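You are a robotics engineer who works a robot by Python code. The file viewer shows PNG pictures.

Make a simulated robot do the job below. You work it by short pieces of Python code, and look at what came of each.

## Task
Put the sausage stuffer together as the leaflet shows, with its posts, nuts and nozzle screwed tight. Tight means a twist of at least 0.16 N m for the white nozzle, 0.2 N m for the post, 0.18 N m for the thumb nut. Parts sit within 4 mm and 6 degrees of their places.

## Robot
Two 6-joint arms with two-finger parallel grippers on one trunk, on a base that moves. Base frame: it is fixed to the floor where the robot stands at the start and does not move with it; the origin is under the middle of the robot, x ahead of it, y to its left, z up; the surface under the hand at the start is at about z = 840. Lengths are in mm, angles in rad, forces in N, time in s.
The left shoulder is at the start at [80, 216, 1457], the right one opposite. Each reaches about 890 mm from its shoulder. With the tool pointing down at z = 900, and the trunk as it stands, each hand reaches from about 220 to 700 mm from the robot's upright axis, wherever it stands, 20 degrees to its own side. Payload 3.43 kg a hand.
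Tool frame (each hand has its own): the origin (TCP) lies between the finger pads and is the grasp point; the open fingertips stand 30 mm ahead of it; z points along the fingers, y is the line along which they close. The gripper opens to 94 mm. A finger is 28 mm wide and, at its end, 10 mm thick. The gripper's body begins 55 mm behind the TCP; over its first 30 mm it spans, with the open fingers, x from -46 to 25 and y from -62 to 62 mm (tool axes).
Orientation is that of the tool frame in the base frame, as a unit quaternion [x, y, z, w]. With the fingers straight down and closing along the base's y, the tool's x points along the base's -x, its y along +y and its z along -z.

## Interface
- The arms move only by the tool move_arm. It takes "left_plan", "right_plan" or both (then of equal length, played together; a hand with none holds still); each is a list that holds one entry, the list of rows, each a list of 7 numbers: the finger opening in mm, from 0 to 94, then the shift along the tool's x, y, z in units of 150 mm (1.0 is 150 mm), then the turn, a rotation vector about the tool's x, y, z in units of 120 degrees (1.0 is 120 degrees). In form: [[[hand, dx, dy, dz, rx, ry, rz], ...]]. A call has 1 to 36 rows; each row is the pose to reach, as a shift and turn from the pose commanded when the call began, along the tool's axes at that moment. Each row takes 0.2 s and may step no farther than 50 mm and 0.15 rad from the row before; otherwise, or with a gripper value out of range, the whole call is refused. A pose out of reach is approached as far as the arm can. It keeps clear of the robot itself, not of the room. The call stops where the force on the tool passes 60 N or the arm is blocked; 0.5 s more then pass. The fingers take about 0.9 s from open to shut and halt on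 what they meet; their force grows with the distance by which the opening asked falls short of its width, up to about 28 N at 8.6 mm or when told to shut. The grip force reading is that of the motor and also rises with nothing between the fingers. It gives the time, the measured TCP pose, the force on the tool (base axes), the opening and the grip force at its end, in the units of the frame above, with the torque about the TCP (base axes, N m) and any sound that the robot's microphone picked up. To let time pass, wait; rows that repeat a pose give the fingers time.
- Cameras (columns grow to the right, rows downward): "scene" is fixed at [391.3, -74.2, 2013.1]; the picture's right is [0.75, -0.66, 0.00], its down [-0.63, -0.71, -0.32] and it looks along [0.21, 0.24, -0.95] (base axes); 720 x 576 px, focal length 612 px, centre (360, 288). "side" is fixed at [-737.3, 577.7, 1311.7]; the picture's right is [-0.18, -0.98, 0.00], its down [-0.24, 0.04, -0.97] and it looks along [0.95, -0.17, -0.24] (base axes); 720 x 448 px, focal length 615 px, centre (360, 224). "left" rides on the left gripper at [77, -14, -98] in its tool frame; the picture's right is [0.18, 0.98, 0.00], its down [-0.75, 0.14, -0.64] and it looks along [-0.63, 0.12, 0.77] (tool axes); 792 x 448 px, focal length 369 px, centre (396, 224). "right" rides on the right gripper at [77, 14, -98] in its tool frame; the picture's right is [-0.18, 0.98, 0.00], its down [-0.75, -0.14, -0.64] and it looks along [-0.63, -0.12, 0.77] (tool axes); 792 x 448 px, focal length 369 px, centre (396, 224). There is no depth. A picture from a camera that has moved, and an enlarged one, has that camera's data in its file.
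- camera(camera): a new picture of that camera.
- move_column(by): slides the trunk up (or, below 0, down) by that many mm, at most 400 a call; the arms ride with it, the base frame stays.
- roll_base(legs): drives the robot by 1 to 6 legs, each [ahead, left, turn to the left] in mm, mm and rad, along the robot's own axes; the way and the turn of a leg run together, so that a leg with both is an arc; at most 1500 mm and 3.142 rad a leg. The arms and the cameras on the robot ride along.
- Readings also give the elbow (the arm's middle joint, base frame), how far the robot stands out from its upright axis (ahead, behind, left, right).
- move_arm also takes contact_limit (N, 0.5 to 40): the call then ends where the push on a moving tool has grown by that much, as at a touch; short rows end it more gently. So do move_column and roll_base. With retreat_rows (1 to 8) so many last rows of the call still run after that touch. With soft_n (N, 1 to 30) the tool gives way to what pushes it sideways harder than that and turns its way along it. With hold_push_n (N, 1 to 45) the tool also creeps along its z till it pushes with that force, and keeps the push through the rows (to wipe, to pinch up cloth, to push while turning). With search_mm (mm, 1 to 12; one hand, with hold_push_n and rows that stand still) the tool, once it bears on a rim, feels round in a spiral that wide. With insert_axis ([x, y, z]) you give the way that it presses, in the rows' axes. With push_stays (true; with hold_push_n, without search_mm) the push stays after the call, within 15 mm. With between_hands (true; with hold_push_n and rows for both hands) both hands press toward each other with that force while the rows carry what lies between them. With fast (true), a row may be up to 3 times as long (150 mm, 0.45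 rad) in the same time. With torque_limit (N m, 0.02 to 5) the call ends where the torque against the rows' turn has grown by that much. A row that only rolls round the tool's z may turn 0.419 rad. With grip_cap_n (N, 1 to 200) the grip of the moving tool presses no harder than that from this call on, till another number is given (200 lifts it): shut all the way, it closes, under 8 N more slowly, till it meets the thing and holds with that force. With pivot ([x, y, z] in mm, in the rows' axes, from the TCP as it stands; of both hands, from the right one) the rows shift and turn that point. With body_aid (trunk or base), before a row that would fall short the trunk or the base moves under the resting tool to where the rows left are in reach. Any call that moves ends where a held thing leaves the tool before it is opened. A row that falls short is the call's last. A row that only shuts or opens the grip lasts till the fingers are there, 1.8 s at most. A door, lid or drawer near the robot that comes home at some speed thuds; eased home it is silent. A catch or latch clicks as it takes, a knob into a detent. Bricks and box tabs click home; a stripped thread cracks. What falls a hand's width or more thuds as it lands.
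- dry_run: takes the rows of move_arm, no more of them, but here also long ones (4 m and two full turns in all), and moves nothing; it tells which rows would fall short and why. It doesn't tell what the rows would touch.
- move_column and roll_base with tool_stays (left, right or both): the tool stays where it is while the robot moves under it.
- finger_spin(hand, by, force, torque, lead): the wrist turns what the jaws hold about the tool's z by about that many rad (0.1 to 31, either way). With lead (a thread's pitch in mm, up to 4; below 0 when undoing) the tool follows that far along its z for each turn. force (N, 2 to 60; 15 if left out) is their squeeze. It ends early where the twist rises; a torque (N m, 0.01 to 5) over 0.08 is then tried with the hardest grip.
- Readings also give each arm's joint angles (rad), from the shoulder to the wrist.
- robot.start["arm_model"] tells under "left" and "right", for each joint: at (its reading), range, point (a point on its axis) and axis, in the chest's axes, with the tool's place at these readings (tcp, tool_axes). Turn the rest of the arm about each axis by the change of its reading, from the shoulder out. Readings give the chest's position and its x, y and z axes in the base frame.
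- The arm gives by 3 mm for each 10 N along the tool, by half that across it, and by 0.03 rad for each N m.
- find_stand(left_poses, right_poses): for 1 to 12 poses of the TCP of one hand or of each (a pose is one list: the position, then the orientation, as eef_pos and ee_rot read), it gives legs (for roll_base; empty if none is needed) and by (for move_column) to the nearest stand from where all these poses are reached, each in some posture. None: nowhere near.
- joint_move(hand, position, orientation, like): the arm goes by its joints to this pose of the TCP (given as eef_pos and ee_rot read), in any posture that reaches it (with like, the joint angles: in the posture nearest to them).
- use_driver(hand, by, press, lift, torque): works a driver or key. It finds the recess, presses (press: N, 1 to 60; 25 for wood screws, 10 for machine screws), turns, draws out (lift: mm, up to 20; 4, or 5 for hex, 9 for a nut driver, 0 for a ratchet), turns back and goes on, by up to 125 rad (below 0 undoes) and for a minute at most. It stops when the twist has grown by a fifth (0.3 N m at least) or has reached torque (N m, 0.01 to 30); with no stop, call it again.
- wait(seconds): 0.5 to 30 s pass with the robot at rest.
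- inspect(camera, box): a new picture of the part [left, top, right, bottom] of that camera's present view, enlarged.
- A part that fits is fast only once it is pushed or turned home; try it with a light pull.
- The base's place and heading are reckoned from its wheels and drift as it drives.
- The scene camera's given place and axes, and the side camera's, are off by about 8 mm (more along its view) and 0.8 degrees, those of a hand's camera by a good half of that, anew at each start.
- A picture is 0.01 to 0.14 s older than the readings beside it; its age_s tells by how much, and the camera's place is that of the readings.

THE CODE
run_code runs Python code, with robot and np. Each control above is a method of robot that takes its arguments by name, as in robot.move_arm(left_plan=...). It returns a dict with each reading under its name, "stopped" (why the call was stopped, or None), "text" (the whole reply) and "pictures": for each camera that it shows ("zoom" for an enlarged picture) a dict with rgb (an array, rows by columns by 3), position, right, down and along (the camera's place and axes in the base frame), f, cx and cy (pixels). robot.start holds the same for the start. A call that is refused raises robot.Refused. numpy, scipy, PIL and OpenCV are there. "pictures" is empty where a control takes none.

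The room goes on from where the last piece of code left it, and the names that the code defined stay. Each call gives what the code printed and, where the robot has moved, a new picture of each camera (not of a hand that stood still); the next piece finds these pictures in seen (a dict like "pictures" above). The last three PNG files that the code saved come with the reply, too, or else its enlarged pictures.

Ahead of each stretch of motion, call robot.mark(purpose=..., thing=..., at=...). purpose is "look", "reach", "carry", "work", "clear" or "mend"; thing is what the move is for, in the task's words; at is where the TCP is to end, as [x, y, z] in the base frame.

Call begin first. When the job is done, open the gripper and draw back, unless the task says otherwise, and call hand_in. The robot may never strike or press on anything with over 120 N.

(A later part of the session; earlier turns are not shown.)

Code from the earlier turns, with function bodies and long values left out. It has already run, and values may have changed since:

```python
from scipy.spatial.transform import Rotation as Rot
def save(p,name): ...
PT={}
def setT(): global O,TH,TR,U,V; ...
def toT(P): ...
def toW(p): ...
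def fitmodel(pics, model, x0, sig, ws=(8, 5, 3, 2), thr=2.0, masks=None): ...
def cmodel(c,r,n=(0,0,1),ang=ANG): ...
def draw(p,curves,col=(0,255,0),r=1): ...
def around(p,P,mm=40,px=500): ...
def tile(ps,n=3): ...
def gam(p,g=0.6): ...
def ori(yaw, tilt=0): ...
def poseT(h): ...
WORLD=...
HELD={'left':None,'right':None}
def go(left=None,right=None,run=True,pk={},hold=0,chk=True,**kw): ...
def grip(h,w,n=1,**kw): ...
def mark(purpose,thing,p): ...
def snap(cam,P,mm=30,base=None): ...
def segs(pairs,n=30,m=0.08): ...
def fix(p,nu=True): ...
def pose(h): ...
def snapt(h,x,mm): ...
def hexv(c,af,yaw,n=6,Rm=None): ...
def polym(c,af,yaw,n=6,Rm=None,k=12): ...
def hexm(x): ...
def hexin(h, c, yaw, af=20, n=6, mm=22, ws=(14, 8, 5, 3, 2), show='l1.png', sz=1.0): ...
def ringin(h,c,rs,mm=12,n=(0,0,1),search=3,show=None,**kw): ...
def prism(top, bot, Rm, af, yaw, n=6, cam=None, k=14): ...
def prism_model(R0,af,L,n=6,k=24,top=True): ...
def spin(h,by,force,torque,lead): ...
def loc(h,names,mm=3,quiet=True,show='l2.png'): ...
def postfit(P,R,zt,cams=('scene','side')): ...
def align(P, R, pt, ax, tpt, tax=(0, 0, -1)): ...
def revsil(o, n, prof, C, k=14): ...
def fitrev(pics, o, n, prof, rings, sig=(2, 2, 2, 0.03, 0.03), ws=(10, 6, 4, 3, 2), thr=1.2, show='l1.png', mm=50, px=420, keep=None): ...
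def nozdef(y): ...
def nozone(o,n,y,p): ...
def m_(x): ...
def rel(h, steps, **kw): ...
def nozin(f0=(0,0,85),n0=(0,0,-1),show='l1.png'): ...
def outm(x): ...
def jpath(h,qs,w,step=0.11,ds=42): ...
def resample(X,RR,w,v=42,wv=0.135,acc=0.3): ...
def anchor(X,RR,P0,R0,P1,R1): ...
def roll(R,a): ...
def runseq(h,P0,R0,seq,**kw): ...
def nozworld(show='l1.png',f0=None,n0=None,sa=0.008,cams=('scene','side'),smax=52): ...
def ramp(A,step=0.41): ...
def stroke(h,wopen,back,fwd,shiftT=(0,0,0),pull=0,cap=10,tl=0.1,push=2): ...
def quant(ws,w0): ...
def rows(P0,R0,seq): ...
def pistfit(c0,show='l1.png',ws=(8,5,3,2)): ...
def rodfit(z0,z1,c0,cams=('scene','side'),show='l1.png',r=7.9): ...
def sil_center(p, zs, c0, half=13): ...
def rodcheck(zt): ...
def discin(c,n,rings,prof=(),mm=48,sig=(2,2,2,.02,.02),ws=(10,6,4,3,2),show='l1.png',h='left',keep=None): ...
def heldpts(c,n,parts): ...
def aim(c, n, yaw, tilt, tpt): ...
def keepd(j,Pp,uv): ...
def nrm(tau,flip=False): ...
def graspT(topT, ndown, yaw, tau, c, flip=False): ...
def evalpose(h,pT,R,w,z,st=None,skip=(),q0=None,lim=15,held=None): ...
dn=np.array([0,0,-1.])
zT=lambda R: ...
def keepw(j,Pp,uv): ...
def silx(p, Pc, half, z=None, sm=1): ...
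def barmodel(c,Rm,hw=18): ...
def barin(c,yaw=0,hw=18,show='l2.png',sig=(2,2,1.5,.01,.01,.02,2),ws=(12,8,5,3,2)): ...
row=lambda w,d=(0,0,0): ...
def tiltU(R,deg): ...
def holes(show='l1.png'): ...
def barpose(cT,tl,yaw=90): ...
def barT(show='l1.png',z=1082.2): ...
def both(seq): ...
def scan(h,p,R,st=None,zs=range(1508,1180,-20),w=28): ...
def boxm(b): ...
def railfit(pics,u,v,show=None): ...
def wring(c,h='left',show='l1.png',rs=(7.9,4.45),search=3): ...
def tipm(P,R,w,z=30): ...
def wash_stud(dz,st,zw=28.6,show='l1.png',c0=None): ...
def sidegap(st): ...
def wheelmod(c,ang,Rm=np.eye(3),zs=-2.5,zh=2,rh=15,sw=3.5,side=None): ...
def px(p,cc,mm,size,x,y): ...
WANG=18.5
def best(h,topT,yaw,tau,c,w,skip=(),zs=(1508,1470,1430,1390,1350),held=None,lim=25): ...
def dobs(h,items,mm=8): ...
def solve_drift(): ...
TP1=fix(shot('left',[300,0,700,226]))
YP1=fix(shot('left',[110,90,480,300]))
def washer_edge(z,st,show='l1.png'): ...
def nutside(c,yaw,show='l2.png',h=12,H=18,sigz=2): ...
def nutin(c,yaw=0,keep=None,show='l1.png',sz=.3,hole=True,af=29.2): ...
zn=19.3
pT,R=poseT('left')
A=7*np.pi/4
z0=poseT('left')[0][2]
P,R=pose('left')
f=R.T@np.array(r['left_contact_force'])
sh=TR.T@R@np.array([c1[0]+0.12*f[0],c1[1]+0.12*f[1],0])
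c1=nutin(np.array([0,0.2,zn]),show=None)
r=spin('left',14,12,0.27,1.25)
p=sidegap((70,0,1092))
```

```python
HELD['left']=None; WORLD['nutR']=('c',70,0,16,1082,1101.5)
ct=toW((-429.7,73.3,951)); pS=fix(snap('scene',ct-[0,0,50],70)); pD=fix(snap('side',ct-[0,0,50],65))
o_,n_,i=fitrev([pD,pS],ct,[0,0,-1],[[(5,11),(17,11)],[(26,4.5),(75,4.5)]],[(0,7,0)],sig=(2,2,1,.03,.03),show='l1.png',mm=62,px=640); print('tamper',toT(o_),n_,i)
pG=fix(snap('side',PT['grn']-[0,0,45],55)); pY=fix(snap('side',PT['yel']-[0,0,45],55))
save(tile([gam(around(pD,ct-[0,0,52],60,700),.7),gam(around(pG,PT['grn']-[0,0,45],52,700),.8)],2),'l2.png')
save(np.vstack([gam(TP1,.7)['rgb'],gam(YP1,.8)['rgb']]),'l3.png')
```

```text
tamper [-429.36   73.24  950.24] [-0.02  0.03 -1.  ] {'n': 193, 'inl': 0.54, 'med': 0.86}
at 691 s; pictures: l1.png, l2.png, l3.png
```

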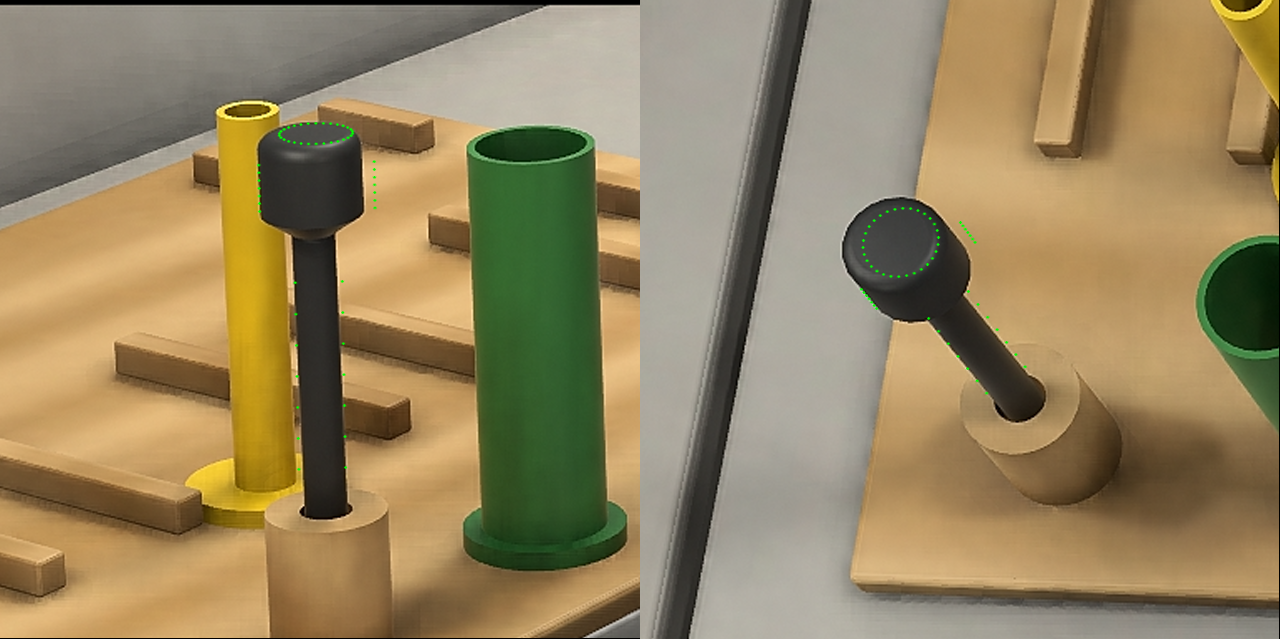

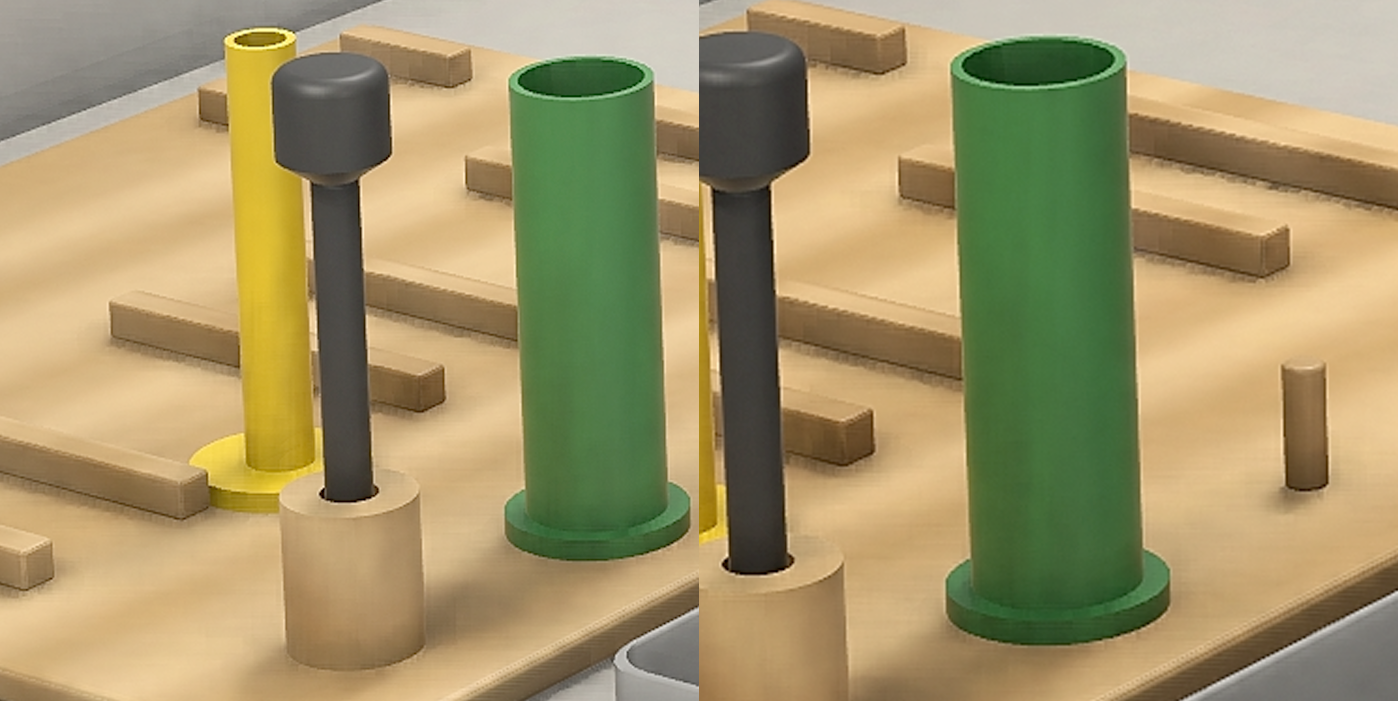

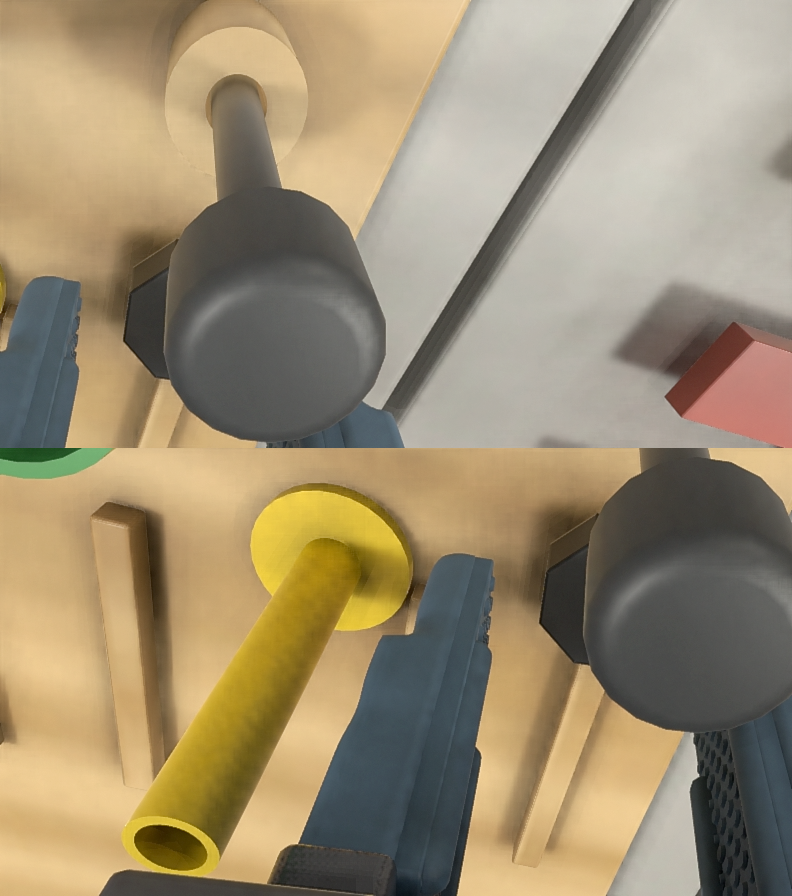

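```python
PTm=[[(5,10),(16,10)],[(24,4),(72,4)]]
o_,n_,i=fitrev([pD,pS],o_,[0,0,-1],PTm,[(0,6.5,0),(17,10,1)],sig=(2,2,1,.03,.03),show='l1.png',mm=62,px=500); print('tamper',toT(o_),TR.T@n_,i); PT['tamp']=o_.copy(); NT=n_.copy()
tA=28; nA=nrm(tA); cA=np.array([4,0,30])-22*nA
gT,RT=graspT(toT(PT['tamp']),NT,5,tA,cA); preT=gT-zT(RT)*22+[0,0,14]
cH=np.array([14,0,31])-nrm(45)*7.7; hubT=toT(PT['wheel'])+[0,0,2]
gH,RH=graspT(hubT,dn,WANG-30,45,cH); preH=gH+[0,0,22]; print(cH,gH)
pT,R=poseT('left')
Wl=[(pT+[0,0,24],None,None,12),(pT+[-8,50,25],ori(3,4),None),((-60,85,1120),ori(3,14),38),((-330,75,1040),ori(5,26),34),(preT,RT,34,25)]
Wr=[(preH+[-6,-25,45],RH,37,25),(preH,None,None,14)]
s=go(left=Wl,right=Wr,run=False,pk=dict(blend=35)); both(s)
print(evalpose('right',gH,RH,36,1389,lim=30,skip=('wheel',)),evalpose('left',gT,RT,34,1389,lim=30,skip=('tamp',)))
```

```text
tamper [-431.55   73.62  951.09] [ 0.01 -0.   -1.  ] {'n': 272, 'inl': 0.58, 'med': 0.76}
[ 8.56  0.   25.56] [435.53 -52.86 886.32]
left 20 rows; ikerr 0.0 margins [1.37 0.94 0.34 2.72 0.09 2.24] qend [ 0.49  0.35  1.69  0.03 -1.56 -0.05] near {'bar': (11.5, 0), 'nutR': (6.2, 0), 'tamp': (12.9, 19)}
right 20 rows; ikerr 0.0 margins [1.53 1.44 0.44 2.37 0.43 2.28] qend [ 0.32  0.72  0.69  0.49 -0.74 -0.72] near {'wheel': (13.2, 19)}
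every row is in reach
arm gap [232, 236, 246, 266, 286, 292, 297, 299, 301, 301, 301, 301, 301, 301, 301, 301, 301, 301, 301, 301]
(np.float64(0.0), np.float64(0.26), array([ 0.32,  0.77,  0.51,  0.57, -0.64, -0.82]), {'table': 16.9}) (np.float64(0.0), np.float64(0.56), array([ 0.49,  0.35,  1.58,  0.03, -1.45, -0.05]), {'grn': 25.0})
at 691 s; pictures: scene, side, l1.png
```

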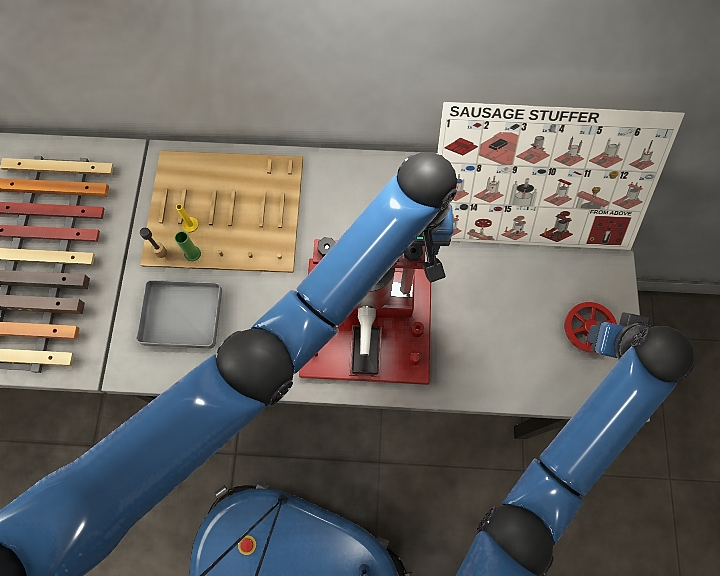

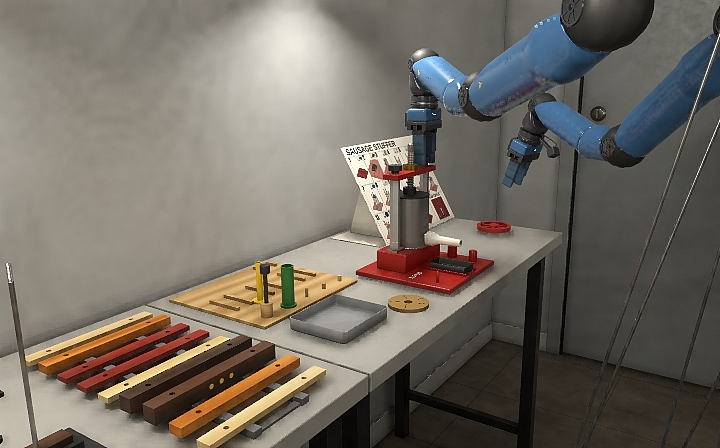

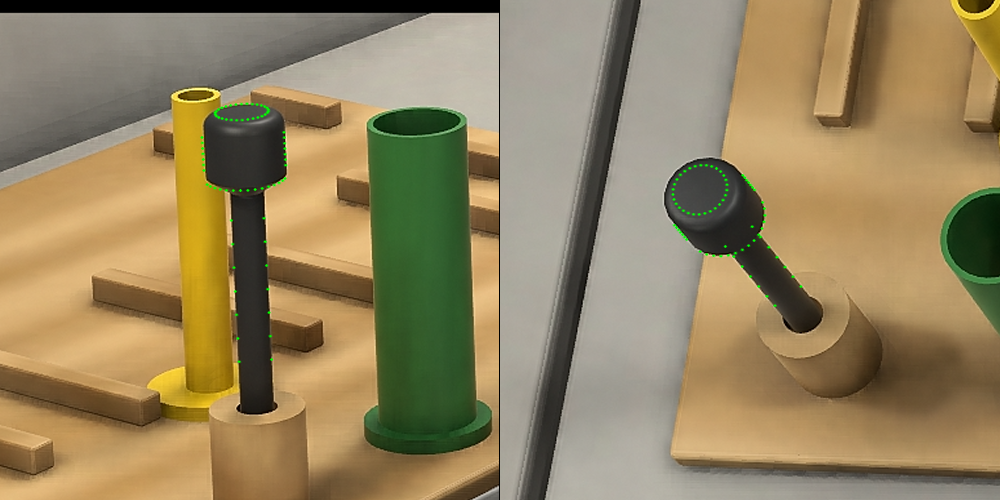

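```python
mark('reach','red handwheel',preH)
r=go(left=Wl,right=Wr,pk=dict(blend=35),chk=False)
def wheelin(c,n,show='l1.png',sig=(2,2,2,.02,.02,.05),ws=(12,8,5,3,2),ang0=0):
    # c: centre of the rim's top face, n: axis down (tool frame)
    p=snapt('right',c,58); ex=np.cross([0,1,0],n); ex/=np.linalg.norm(ex); R0=np.array([ex,np.cross(-n,ex),-n]).T
    def geo(x): return c+x[:3],R0@Rot.from_rotvec([x[3],x[4],0]).as_matrix(),ang0+x[5]
    def mod(x):
        cc,Rm,a=geo(x); M=[cmodel(cc,50,Rm[:,2]),cmodel(cc,40,Rm[:,2])]; S=[]
        for k in range(6):
            d=Rm@np.array([np.cos(a+k*np.pi/3),np.sin(a+k*np.pi/3),0]); e=np.cross(Rm[:,2],d); v=p['position']-cc; sg=np.sign(v@e) if abs(v@e)>15 else 0
            for s_ in(-1,1):
                zz=-2.5-.6 if s_!=sg else -9.5+.6
                S.append((cc+d*20+e*s_*3.2+Rm[:,2]*zz,cc+d*33+e*s_*3.2+Rm[:,2]*zz))
        M.append(segs(S,6,.02)); return np.vstack([m[0] for m in M]),np.vstack([m[1] for m in M])
    x,i=fitmodel([p],mod,np.zeros(6),sig,ws,1.0); cc,Rm,a=geo(x); print('wheel in tool',cc,'axis',-Rm[:,2].round(3),'spoke deg',np.degrees(a).round(1),i)
    if show: save(draw(gam(p,.8),[mod(x)[0],cmodel(cc+Rm[:,2]*2,13,Rm[:,2])[0][::3]],r=.8),show)
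    return cc,-Rm[:,2],a
P,R=pose('right'); c0=R.T@(PT['wheel']-P); print(c0); cwl,nwl,awl=wheelin(c0,R.T@dn)
```

```text
t 696.6 stopped None chest z 1389.2 ["left joints allow a turn about the tool's z of: [2.967, -2.967]", "right joints allow a turn about the tool's z of: [3.665, -2.269]"]
  left [-428.73   54.32  991.7 ] ytr [ 4.67 27.97 -0.41] F [-0.7   0.71 -0.6 ] M [-0.01  0.01 -0.04] w 33.8 gf 0.1 q [ 0.49  0.35  1.69  0.04 -1.55 -0.05]
  right [437.19 -54.08 907.8 ] ytr [-11.49  44.85  -0.23] F [ 0.21 -0.64  0.1 ] M [0.03 0.01 0.03] w 37.0 gf 0.0 q [ 0.32  0.72  0.69  0.49 -0.74 -0.72]
[25.08  1.29 42.15]
wheel in tool [23.79  0.13 42.32] axis [0.71 0.   0.71] spoke deg 1.1 {'n': 306, 'inl': 0.83, 'med': 0.15}
at 697 s; pictures: scene, right, left, side, l1.png
```

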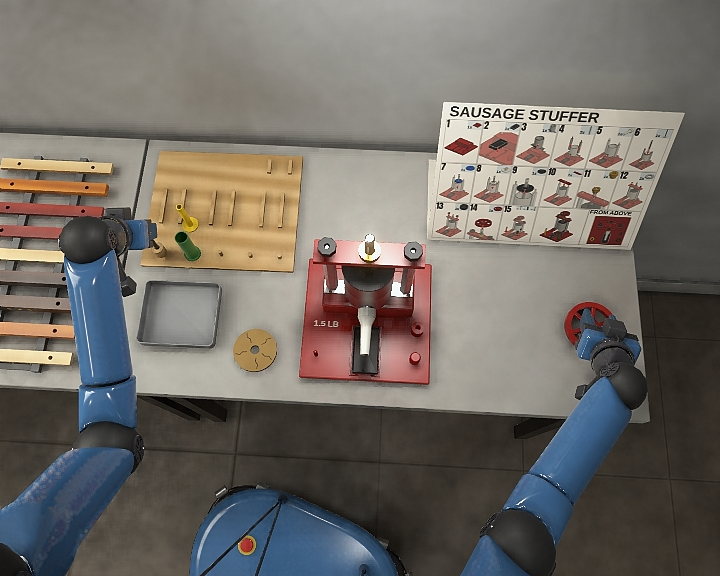

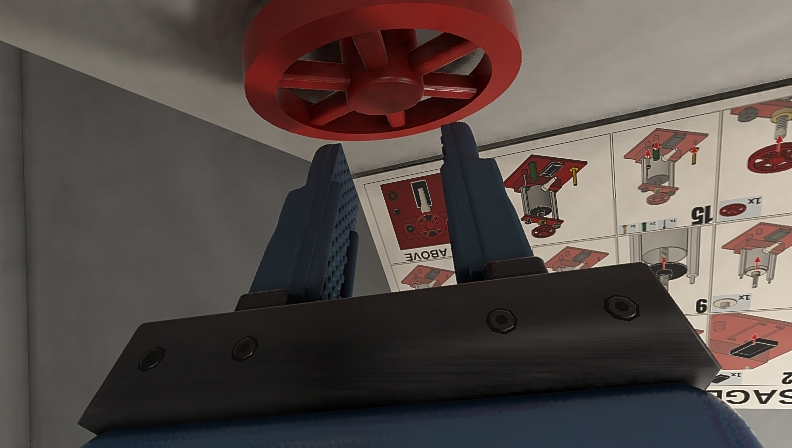

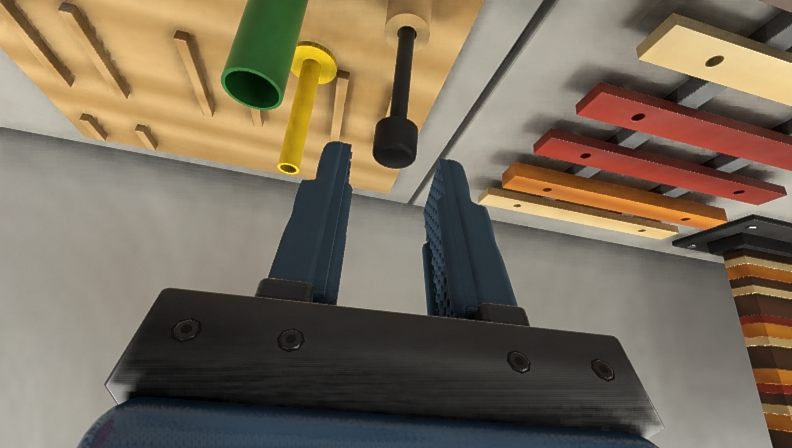

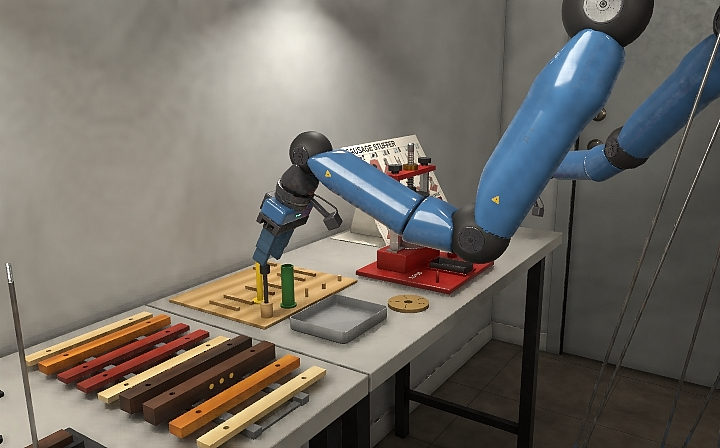

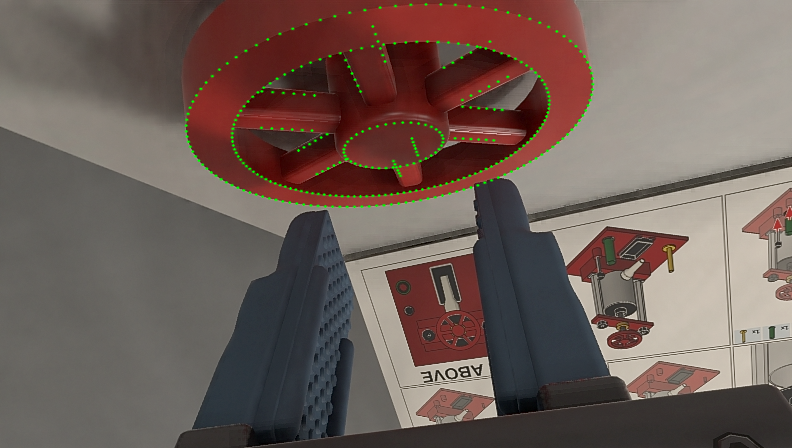

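```python
P,R=pose('right'); t=toT(P+R@(cwl-2*nwl-cH)); pT=toT(P)
r=go(right=[(np.r_[t[:2],pT[2]-8],None,None,4),(t,None,None,3)],contact_limit=4)
cwl,nwl,awl=wheelin(cH+2*nwl,nwl)
ph=snapt('right',[10,0,27],30)
hub=cwl-2*nwl; print('hub top',hub,'corner depth',(np.array([14,0,31])-hub)@nwl,'lateral',(np.array([14,0,31])-hub)@np.array([nwl[2],0,-nwl[0]]))
save(draw(gam(ph,.6),[tipm(np.zeros(3),np.eye(3),r['right_grip_width'],30)],r=.8),'l2.png')
```

```text
right 7 rows; ikerr 0.0 margins [1.54 1.38 0.24 2.29 1.28 2.18] qend [ 0.32  0.79  0.49  0.57 -0.63 -0.82] near {'wheel': (-8.1, 6)}
t 698.4 stopped None chest z 1389.2 ["right joints allow a turn about the tool's z of: [3.84, -2.094]"]
  right [436.5  -53.08 887.3 ] ytr [-11.49  44.85  -0.23] F [0.   0.28 0.1 ] M [ 0.02  0.01 -0.02] w 37.0 gf 0.0 q [ 0.32  0.78  0.51  0.56 -0.64 -0.82]
wheel in tool [ 9.59  0.58 26.99] axis [0.71 0.   0.71] spoke deg 1.5 {'n': 279, 'inl': 0.8, 'med': 0.17}
hub top [ 8.17  0.57 25.57] corner depth 7.955322538760811 lateral 0.2901794012630105
at 698 s; pictures: scene, right, side, l1.png, l2.png
```

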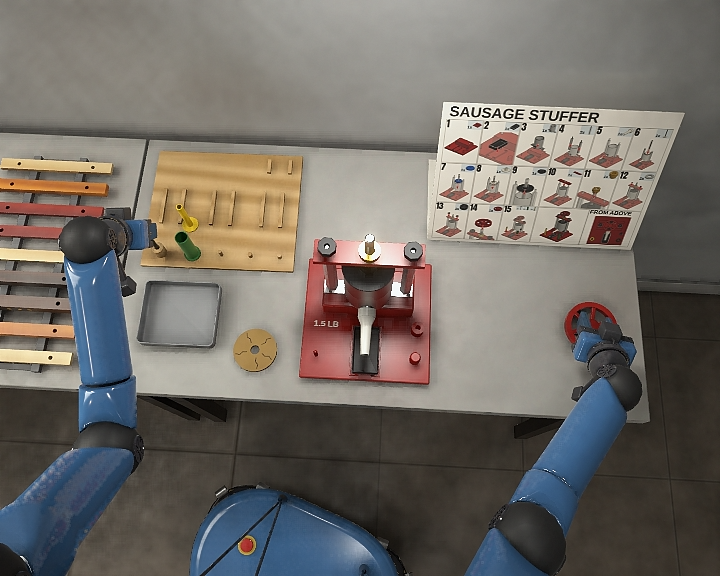

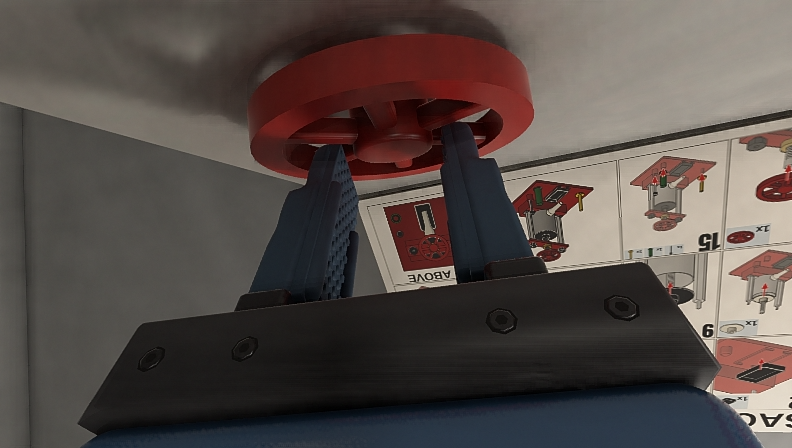

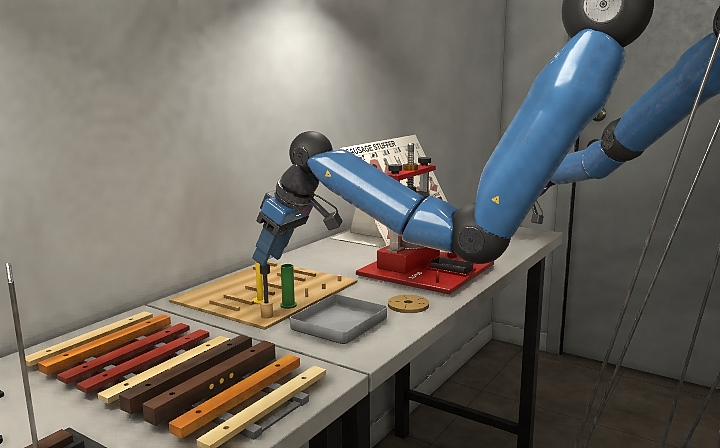

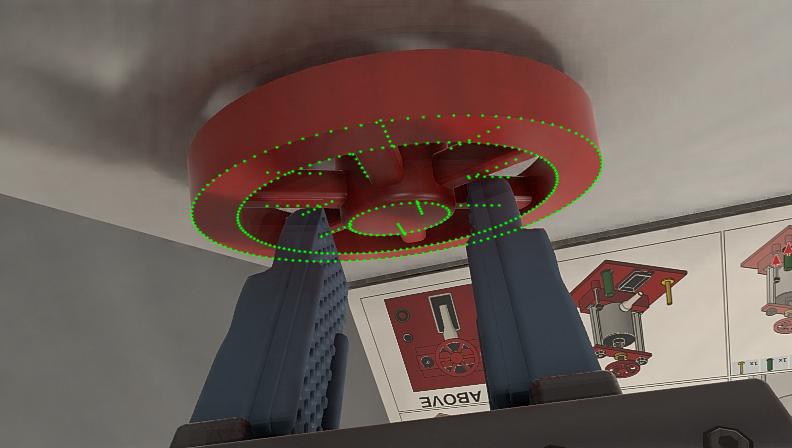

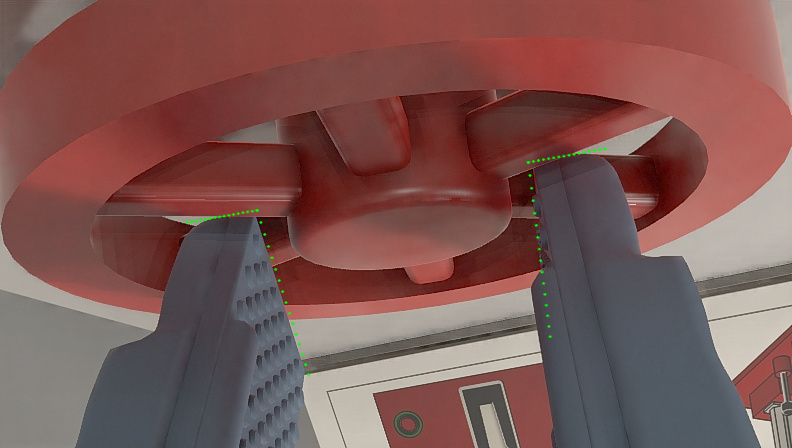

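```python
d=nwl*0.8+[0,0.5,0]
r=rel('right',[(37,*d,0,0,0),(37,*d,0,0,0),(15,*d,0,0,0)],grip_cap_n=7)
cwl,nwl,awl=wheelin(cwl-nwl*.8,nwl)
hub=cwl-2*nwl; print('hub top',hub,'corner depth',(np.array([14,0,31])-hub)@nwl,'lateral',(np.array([14,0,31])-hub)@np.array([nwl[2],0,-nwl[0]]))
save(gam(snapt('right',[10,0,27],24),.6),'l2.png')
```

```text
t 700.1 stopped None chest z 1389.0 ["right joints allow a turn about the tool's z of: [3.84, -2.094]"]
  right [436.07 -53.22 887.5 ] ytr [-11.62  45.04   0.03] F [0.35 0.07 1.9 ] M [0.02 0.06 0.07] w 29.7 gf 8.2 q [ 0.32  0.78  0.5   0.57 -0.64 -0.82]
wheel in tool [ 9.04 -0.14 27.77] axis [ 0.71 -0.    0.71] spoke deg 1.5 {'n': 277, 'inl': 0.79, 'med': 0.19}
hub top [ 7.62 -0.13 26.36] corner depth 7.792122520626679 lateral 1.2205918675527698
at 700 s; pictures: scene, right, side, l1.png, l2.png
```

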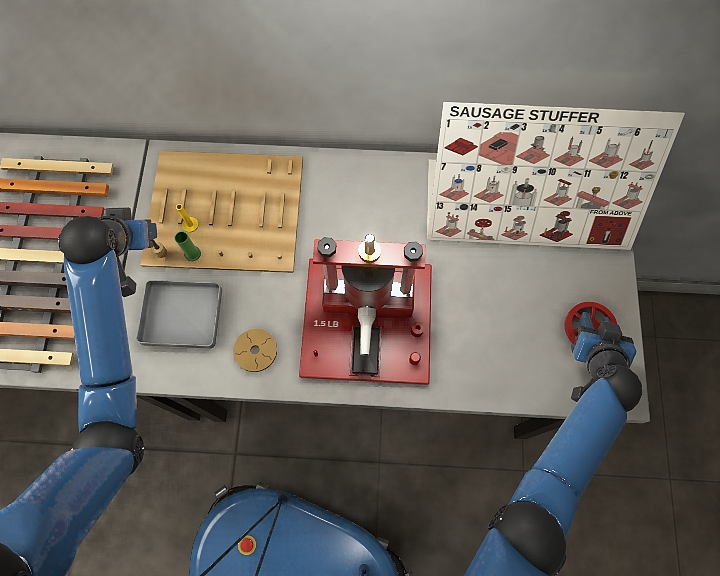

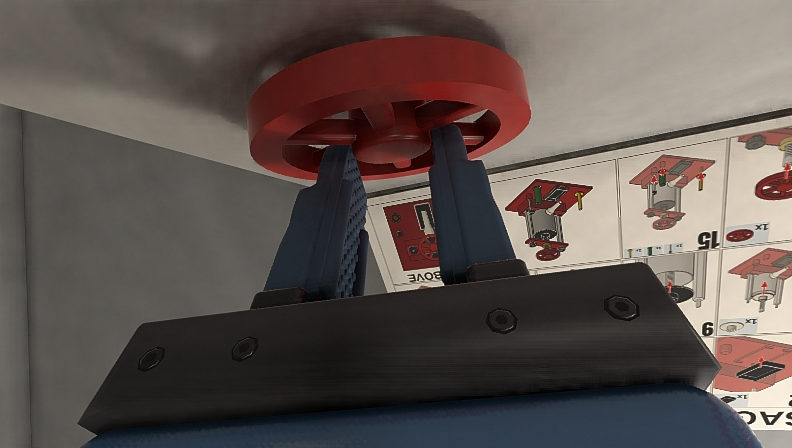

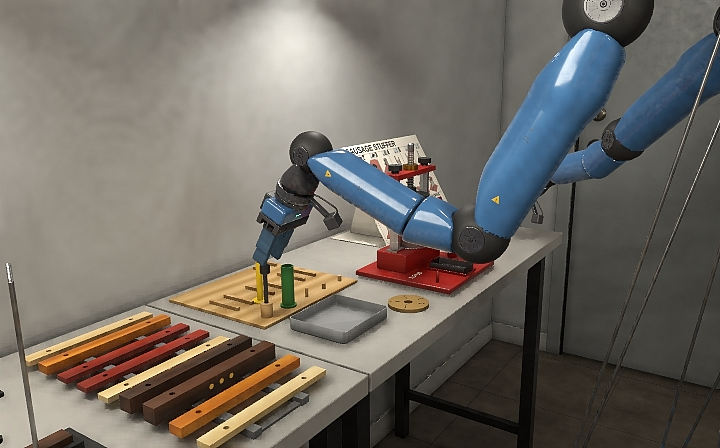

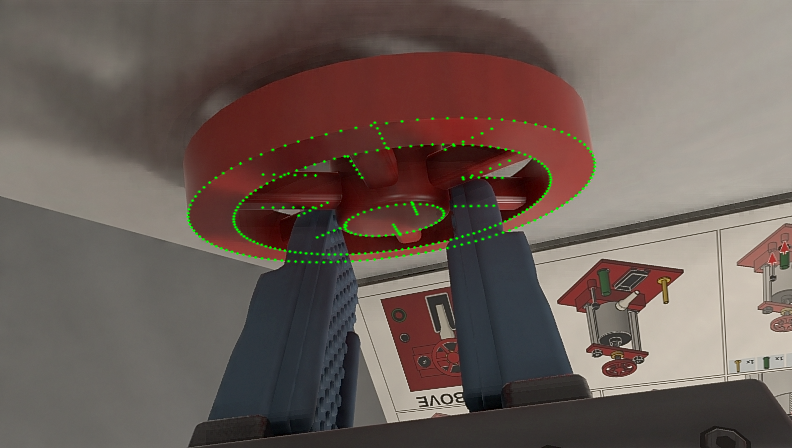

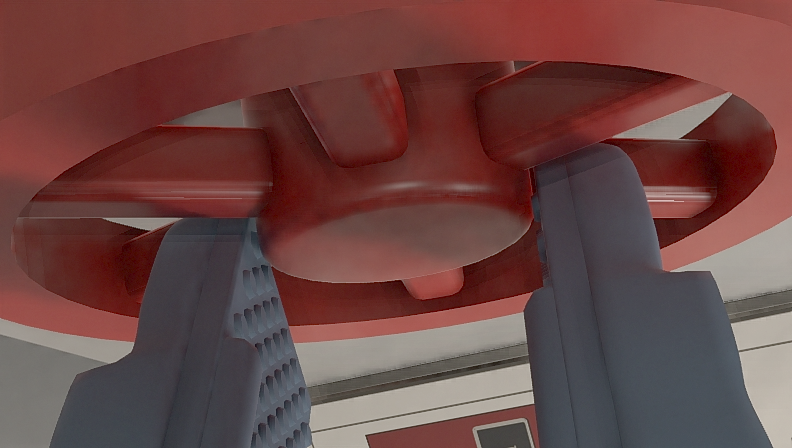

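```python
r=grip('right',15,grip_cap_n=200)
pT,R=poseT('right')
mark('carry','red handwheel',(0,0,1200))
r=go(right=[(pT+[0,0,18],None,None,5)],chk=False,hold=2); print(r.get('right_mean force'))
cwl,nwl,awl=wheelin(cwl,nwl)
hub=cwl-2*nwl; print('hub top',hub,'corner depth',(np.array([14,0,31])-hub)@nwl,'lateral',(np.array([14,0,31])-hub)@np.array([nwl[2],0,-nwl[0]]),nwl)
```

```text
t 700.6 stopped None chest z 1388.9 ["right joints allow a turn about the tool's z of: [3.84, -2.094]"]
  right [436.   -53.29 887.5 ] ytr [-11.5   45.17  -0.06] F [0.43 0.56 2.8 ] M [-0.   -0.01  0.  ] w 28.8 gf 27.1 q [ 0.33  0.78  0.5   0.57 -0.64 -0.83]
t 701.9 stopped None chest z 1387.7 ["right joints allow a turn about the tool's z of: [3.665, -2.269]"]
  right [435.81 -51.66 905.8 ] ytr [-11.41  44.91  -0.03] F [-0.43 -0.28 -1.5 ] M [-0.02  0.02  0.02] w 28.7 gf 27.5 q [ 0.32  0.73  0.67  0.5  -0.73 -0.73]
[-0.04, 0.3, -2.01]
wheel in tool [ 9.01 -0.14 27.77] axis [ 0.71 -0.    0.71] spoke deg 1.6 {'n': 281, 'inl': 0.79, 'med': 0.19}
hub top [ 7.59 -0.14 26.35] corner depth 7.820429022218714 lateral 1.2320361730509215 [ 0.71 -0.    0.71]
at 702 s; pictures: scene, right, side, l1.png
```

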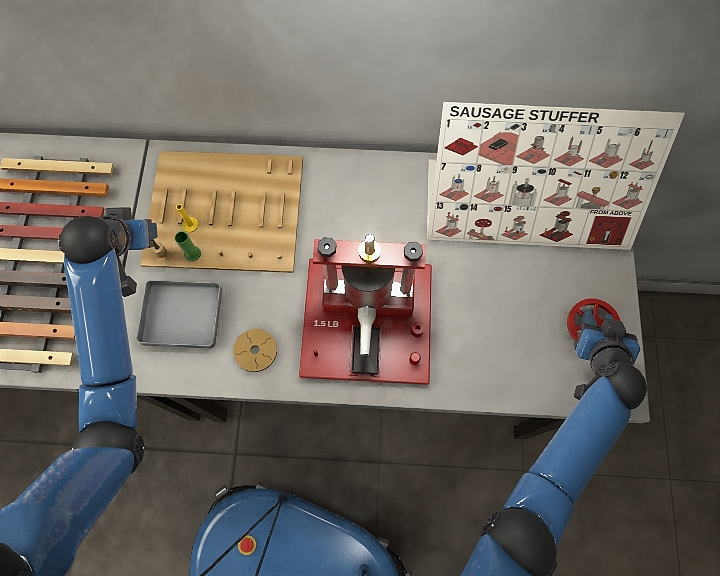

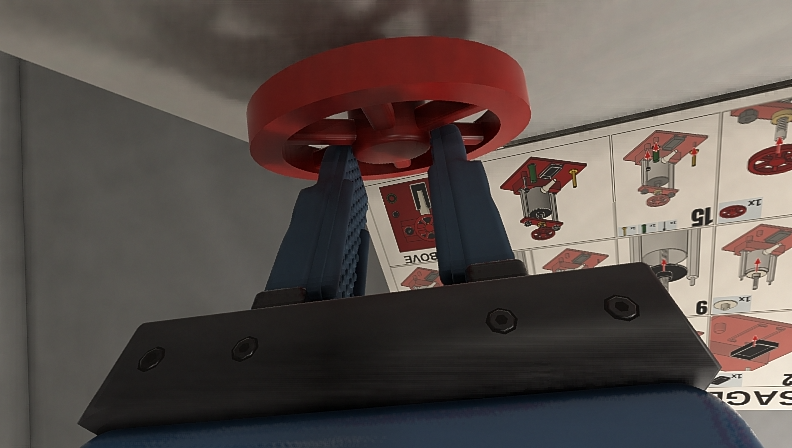

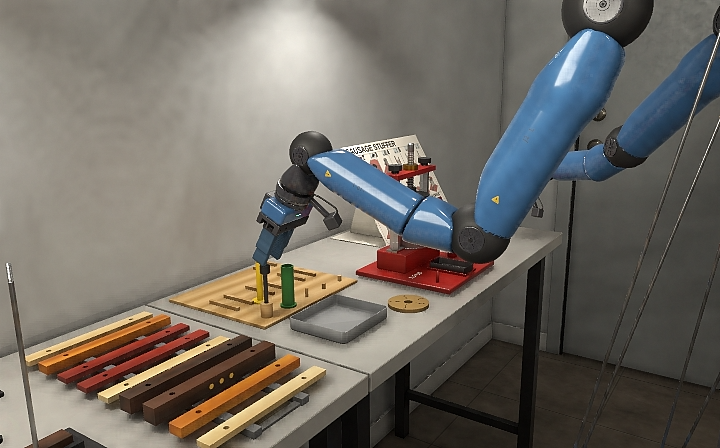

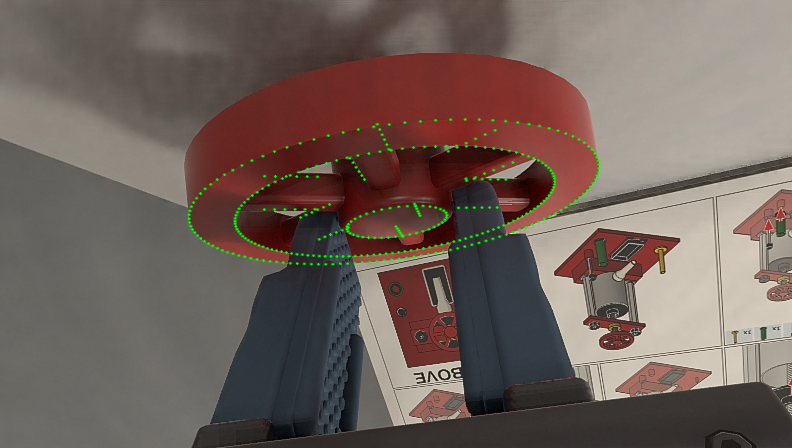

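```python
WORLD.pop('wheel',None); HELD['right']=heldpts(cwl,nwl,[(50,0,12),(15,-2,22)])
tg,Rt=aim(cwl,nwl,29.3,45,(-0.8,-1.0,1174.5)); pT,R=poseT('right')
Wr=[(pT+[-25,0,70],None,None),((230,-55,1150),ori(10,45),None),(tg+[60,-12,8],Rt,None,26),(tg,None,None,12)]
s=go(right=Wr,run=False,pk=dict(blend=45,v=32,acc=.25))
r=go(right=Wr,pk=dict(blend=45,v=32,acc=.25),chk=False)
cwl,nwl,awl=wheelin(cwl,nwl)
P,R=pose('right'); c=P+R@cwl; print('wheel by readings',toT(c),R@nwl)
ps=[fix(snap('side',c-[0,0,15],60)),fix(snap('scene',c,60))]
o_,n_,i=fitrev(ps,c,R@nwl,[[(14,15),(21,15)]],[(0,50,0),(0,40,0),(12,50,1)],sig=(2,2,2,.01,.01),show='l2.png',mm=58,px=600); print('wheel by fixed cams',toT(o_),TR.T@n_,i)
pr=fix(snap('side',toW((-1,-1,1135)),25)); o2,n2,i=fitrev([pr],PT['rod'],[0,0,-1],[[(3,8),(18,8)]],[(0,5.5,0)],sig=(2,2,2,.003,.003),ws=(12,8,6,4,3),show=None); print('rod side',toT(o2),i)
```

```text
right 26 rows; ikerr 0.0 margins [1.55 1.45 0.45 2.38 0.27 2.29] qend [-0.29  0.71  1.69  0.39 -1.69 -0.37] near {'rod': (9.5, 24)}
every row is in reach
t 707.4 stopped None chest z 1387.7 ["right joints allow a turn about the tool's z of: [3.316, -2.618]"]
  right [   5.95  -12.21 1201.1 ] ytr [29.42 45.15  0.4 ] F [ 0.5   0.77 -1.9 ] M [-0.   -0.01  0.04] w 28.7 gf 27.3 q [-0.29  0.71  1.69  0.4  -1.68 -0.37]
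wheel in tool [ 8.98 -0.13 27.79] axis [ 0.71 -0.    0.71] spoke deg 1.3 {'n': 286, 'inl': 0.81, 'med': 0.21}
wheel by readings [  -1.17    0.01 1174.61] [-0.  0. -1.]
wheel by fixed cams [  -0.73   -0.84 1173.27] [-0.01 -0.   -1.  ] {'n': 321, 'inl': 0.74, 'med': 0.39}
rod side [  -0.68   -1.36 1144.3 ] {'n': 88, 'inl': 0.81, 'med': 0.48}
at 707 s; pictures: scene, right, side, l1.png, l2.png
```

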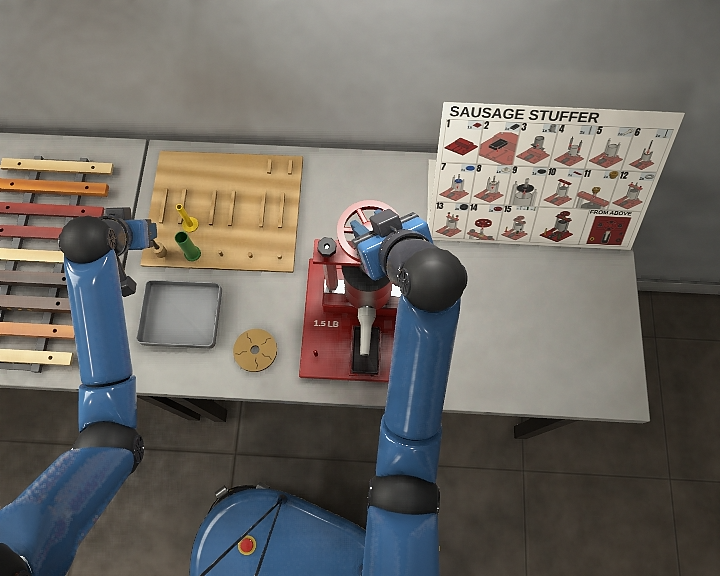

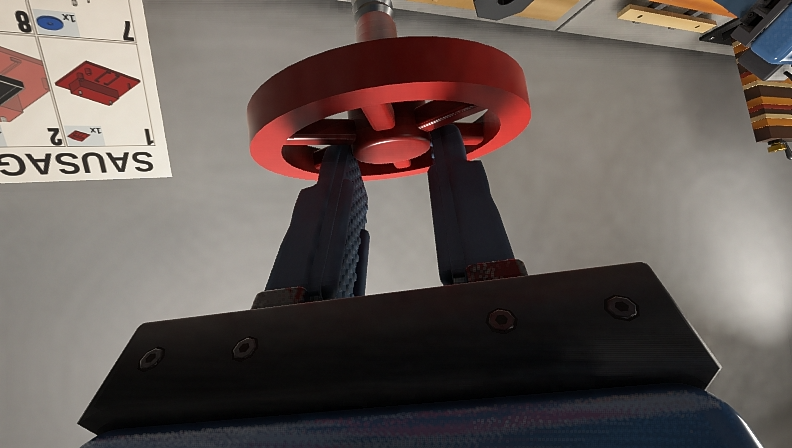

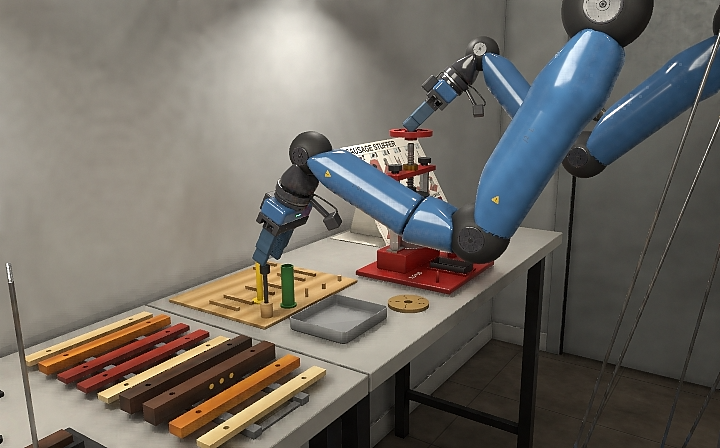

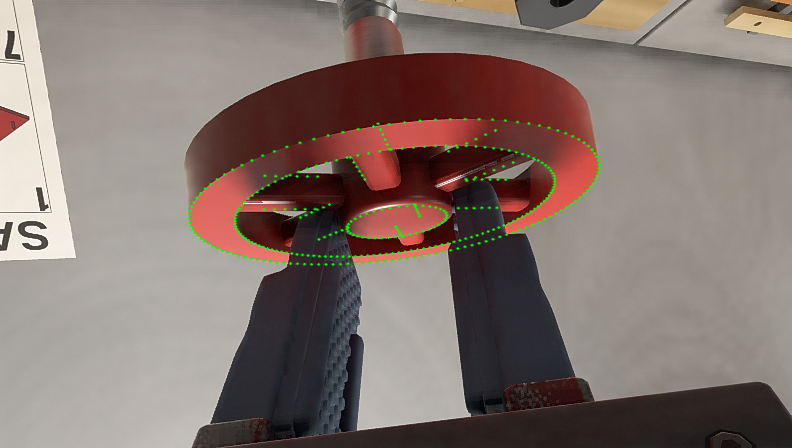

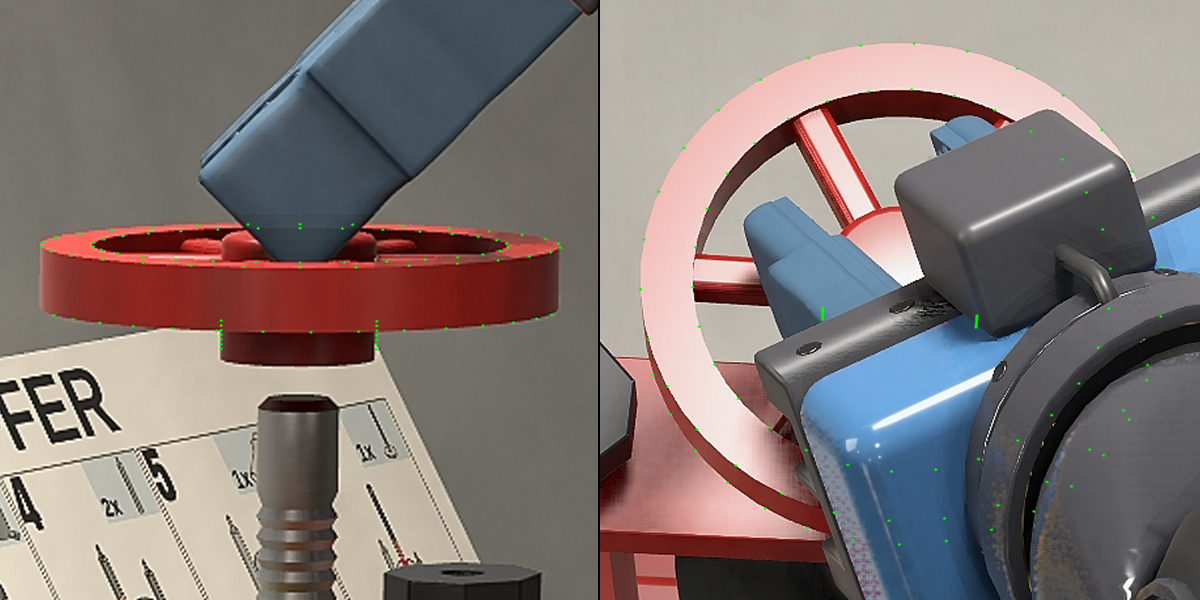

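```python
rt=R.T@(PT['rod']-P); ph=snapt('right',rt+nwl*15,25)
o3,n3,i=fitrev([ph],rt,R.T@[0,0,-1],[[(10,8),(19,8)],[(22,7.8),(30,7.8)]],[],sig=(2,2,2,.003,.003),ws=(12,8,6,4,3),show='l1.png',mm=25); ax=cwl+nwl*((o3-cwl)@nwl); print('rod in tool',o3,'wheel axis there',ax,i)
dy=o3[1]-ax[1]; assert abs(dy)<1.5
pT,R=poseT('right'); d=TR.T@(R[:,1]*dy)*[1,1,0]+np.array([.49,-.87,0])*0.15; z0=pT[2]; t=pT+d+[0,0,-31]
mark('carry','red handwheel',t)
r=go(right=[(pT+d+[0,0,-4],None,None,3),(t,None,None,2.5)],chk=False,contact_limit=6)
print('sank',z0-poseT('right')[0][2],r['text'][-300:])
p=fix(snap('side',toW((0,0,1135)),60)); save(gam(around(p,toW((0,0,1135)),56,700),.8),'l2.png')
```

```text
rod in tool [30.77 -0.2  49.37] wheel axis there [30.67 -0.15 49.47] {'n': 46, 'inl': 0.7, 'med': 0.59}
t 710.4 stopped stopped in row 13 (right hand): the force on the tool changed by as much as was asked; the commanded pose now lies on the row's line, as far along as the tool got chest z 1387.6 ["right joints allow a turn about the tool's z of: [3.316, -2.618]", 'heard: snap', "stopped in row 13 (right hand): the force on the tool changed by as much as was asked; the commanded pose now lies on the row's line, as far along as the tool got"]
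  right [   5.59  -12.42 1178.1 ] ytr [29.36 45.16  0.25] F [-1.14 -0.84 -0.9 ] M [-0.01  0.04  0.02] w 28.7 gf 27.1 q [-0.29  0.67  1.68  0.4  -1.64 -0.39]
sank 22.644776218194693 t position: [70.2, -134.6, 1387.6]
chest axes: [[0.8998, 0.4364, -0.0005], [-0.4364, 0.8998, -0.0003], [0.0003, 0.0005, 1.0]]
heard: snap
stopped in row 13 (right hand): the force on the tool changed by as much as was asked; the commanded pose now lies on the row's line, as far along as the tool got
at 710 s; pictures: scene, right, side, l1.png, l2.png
```

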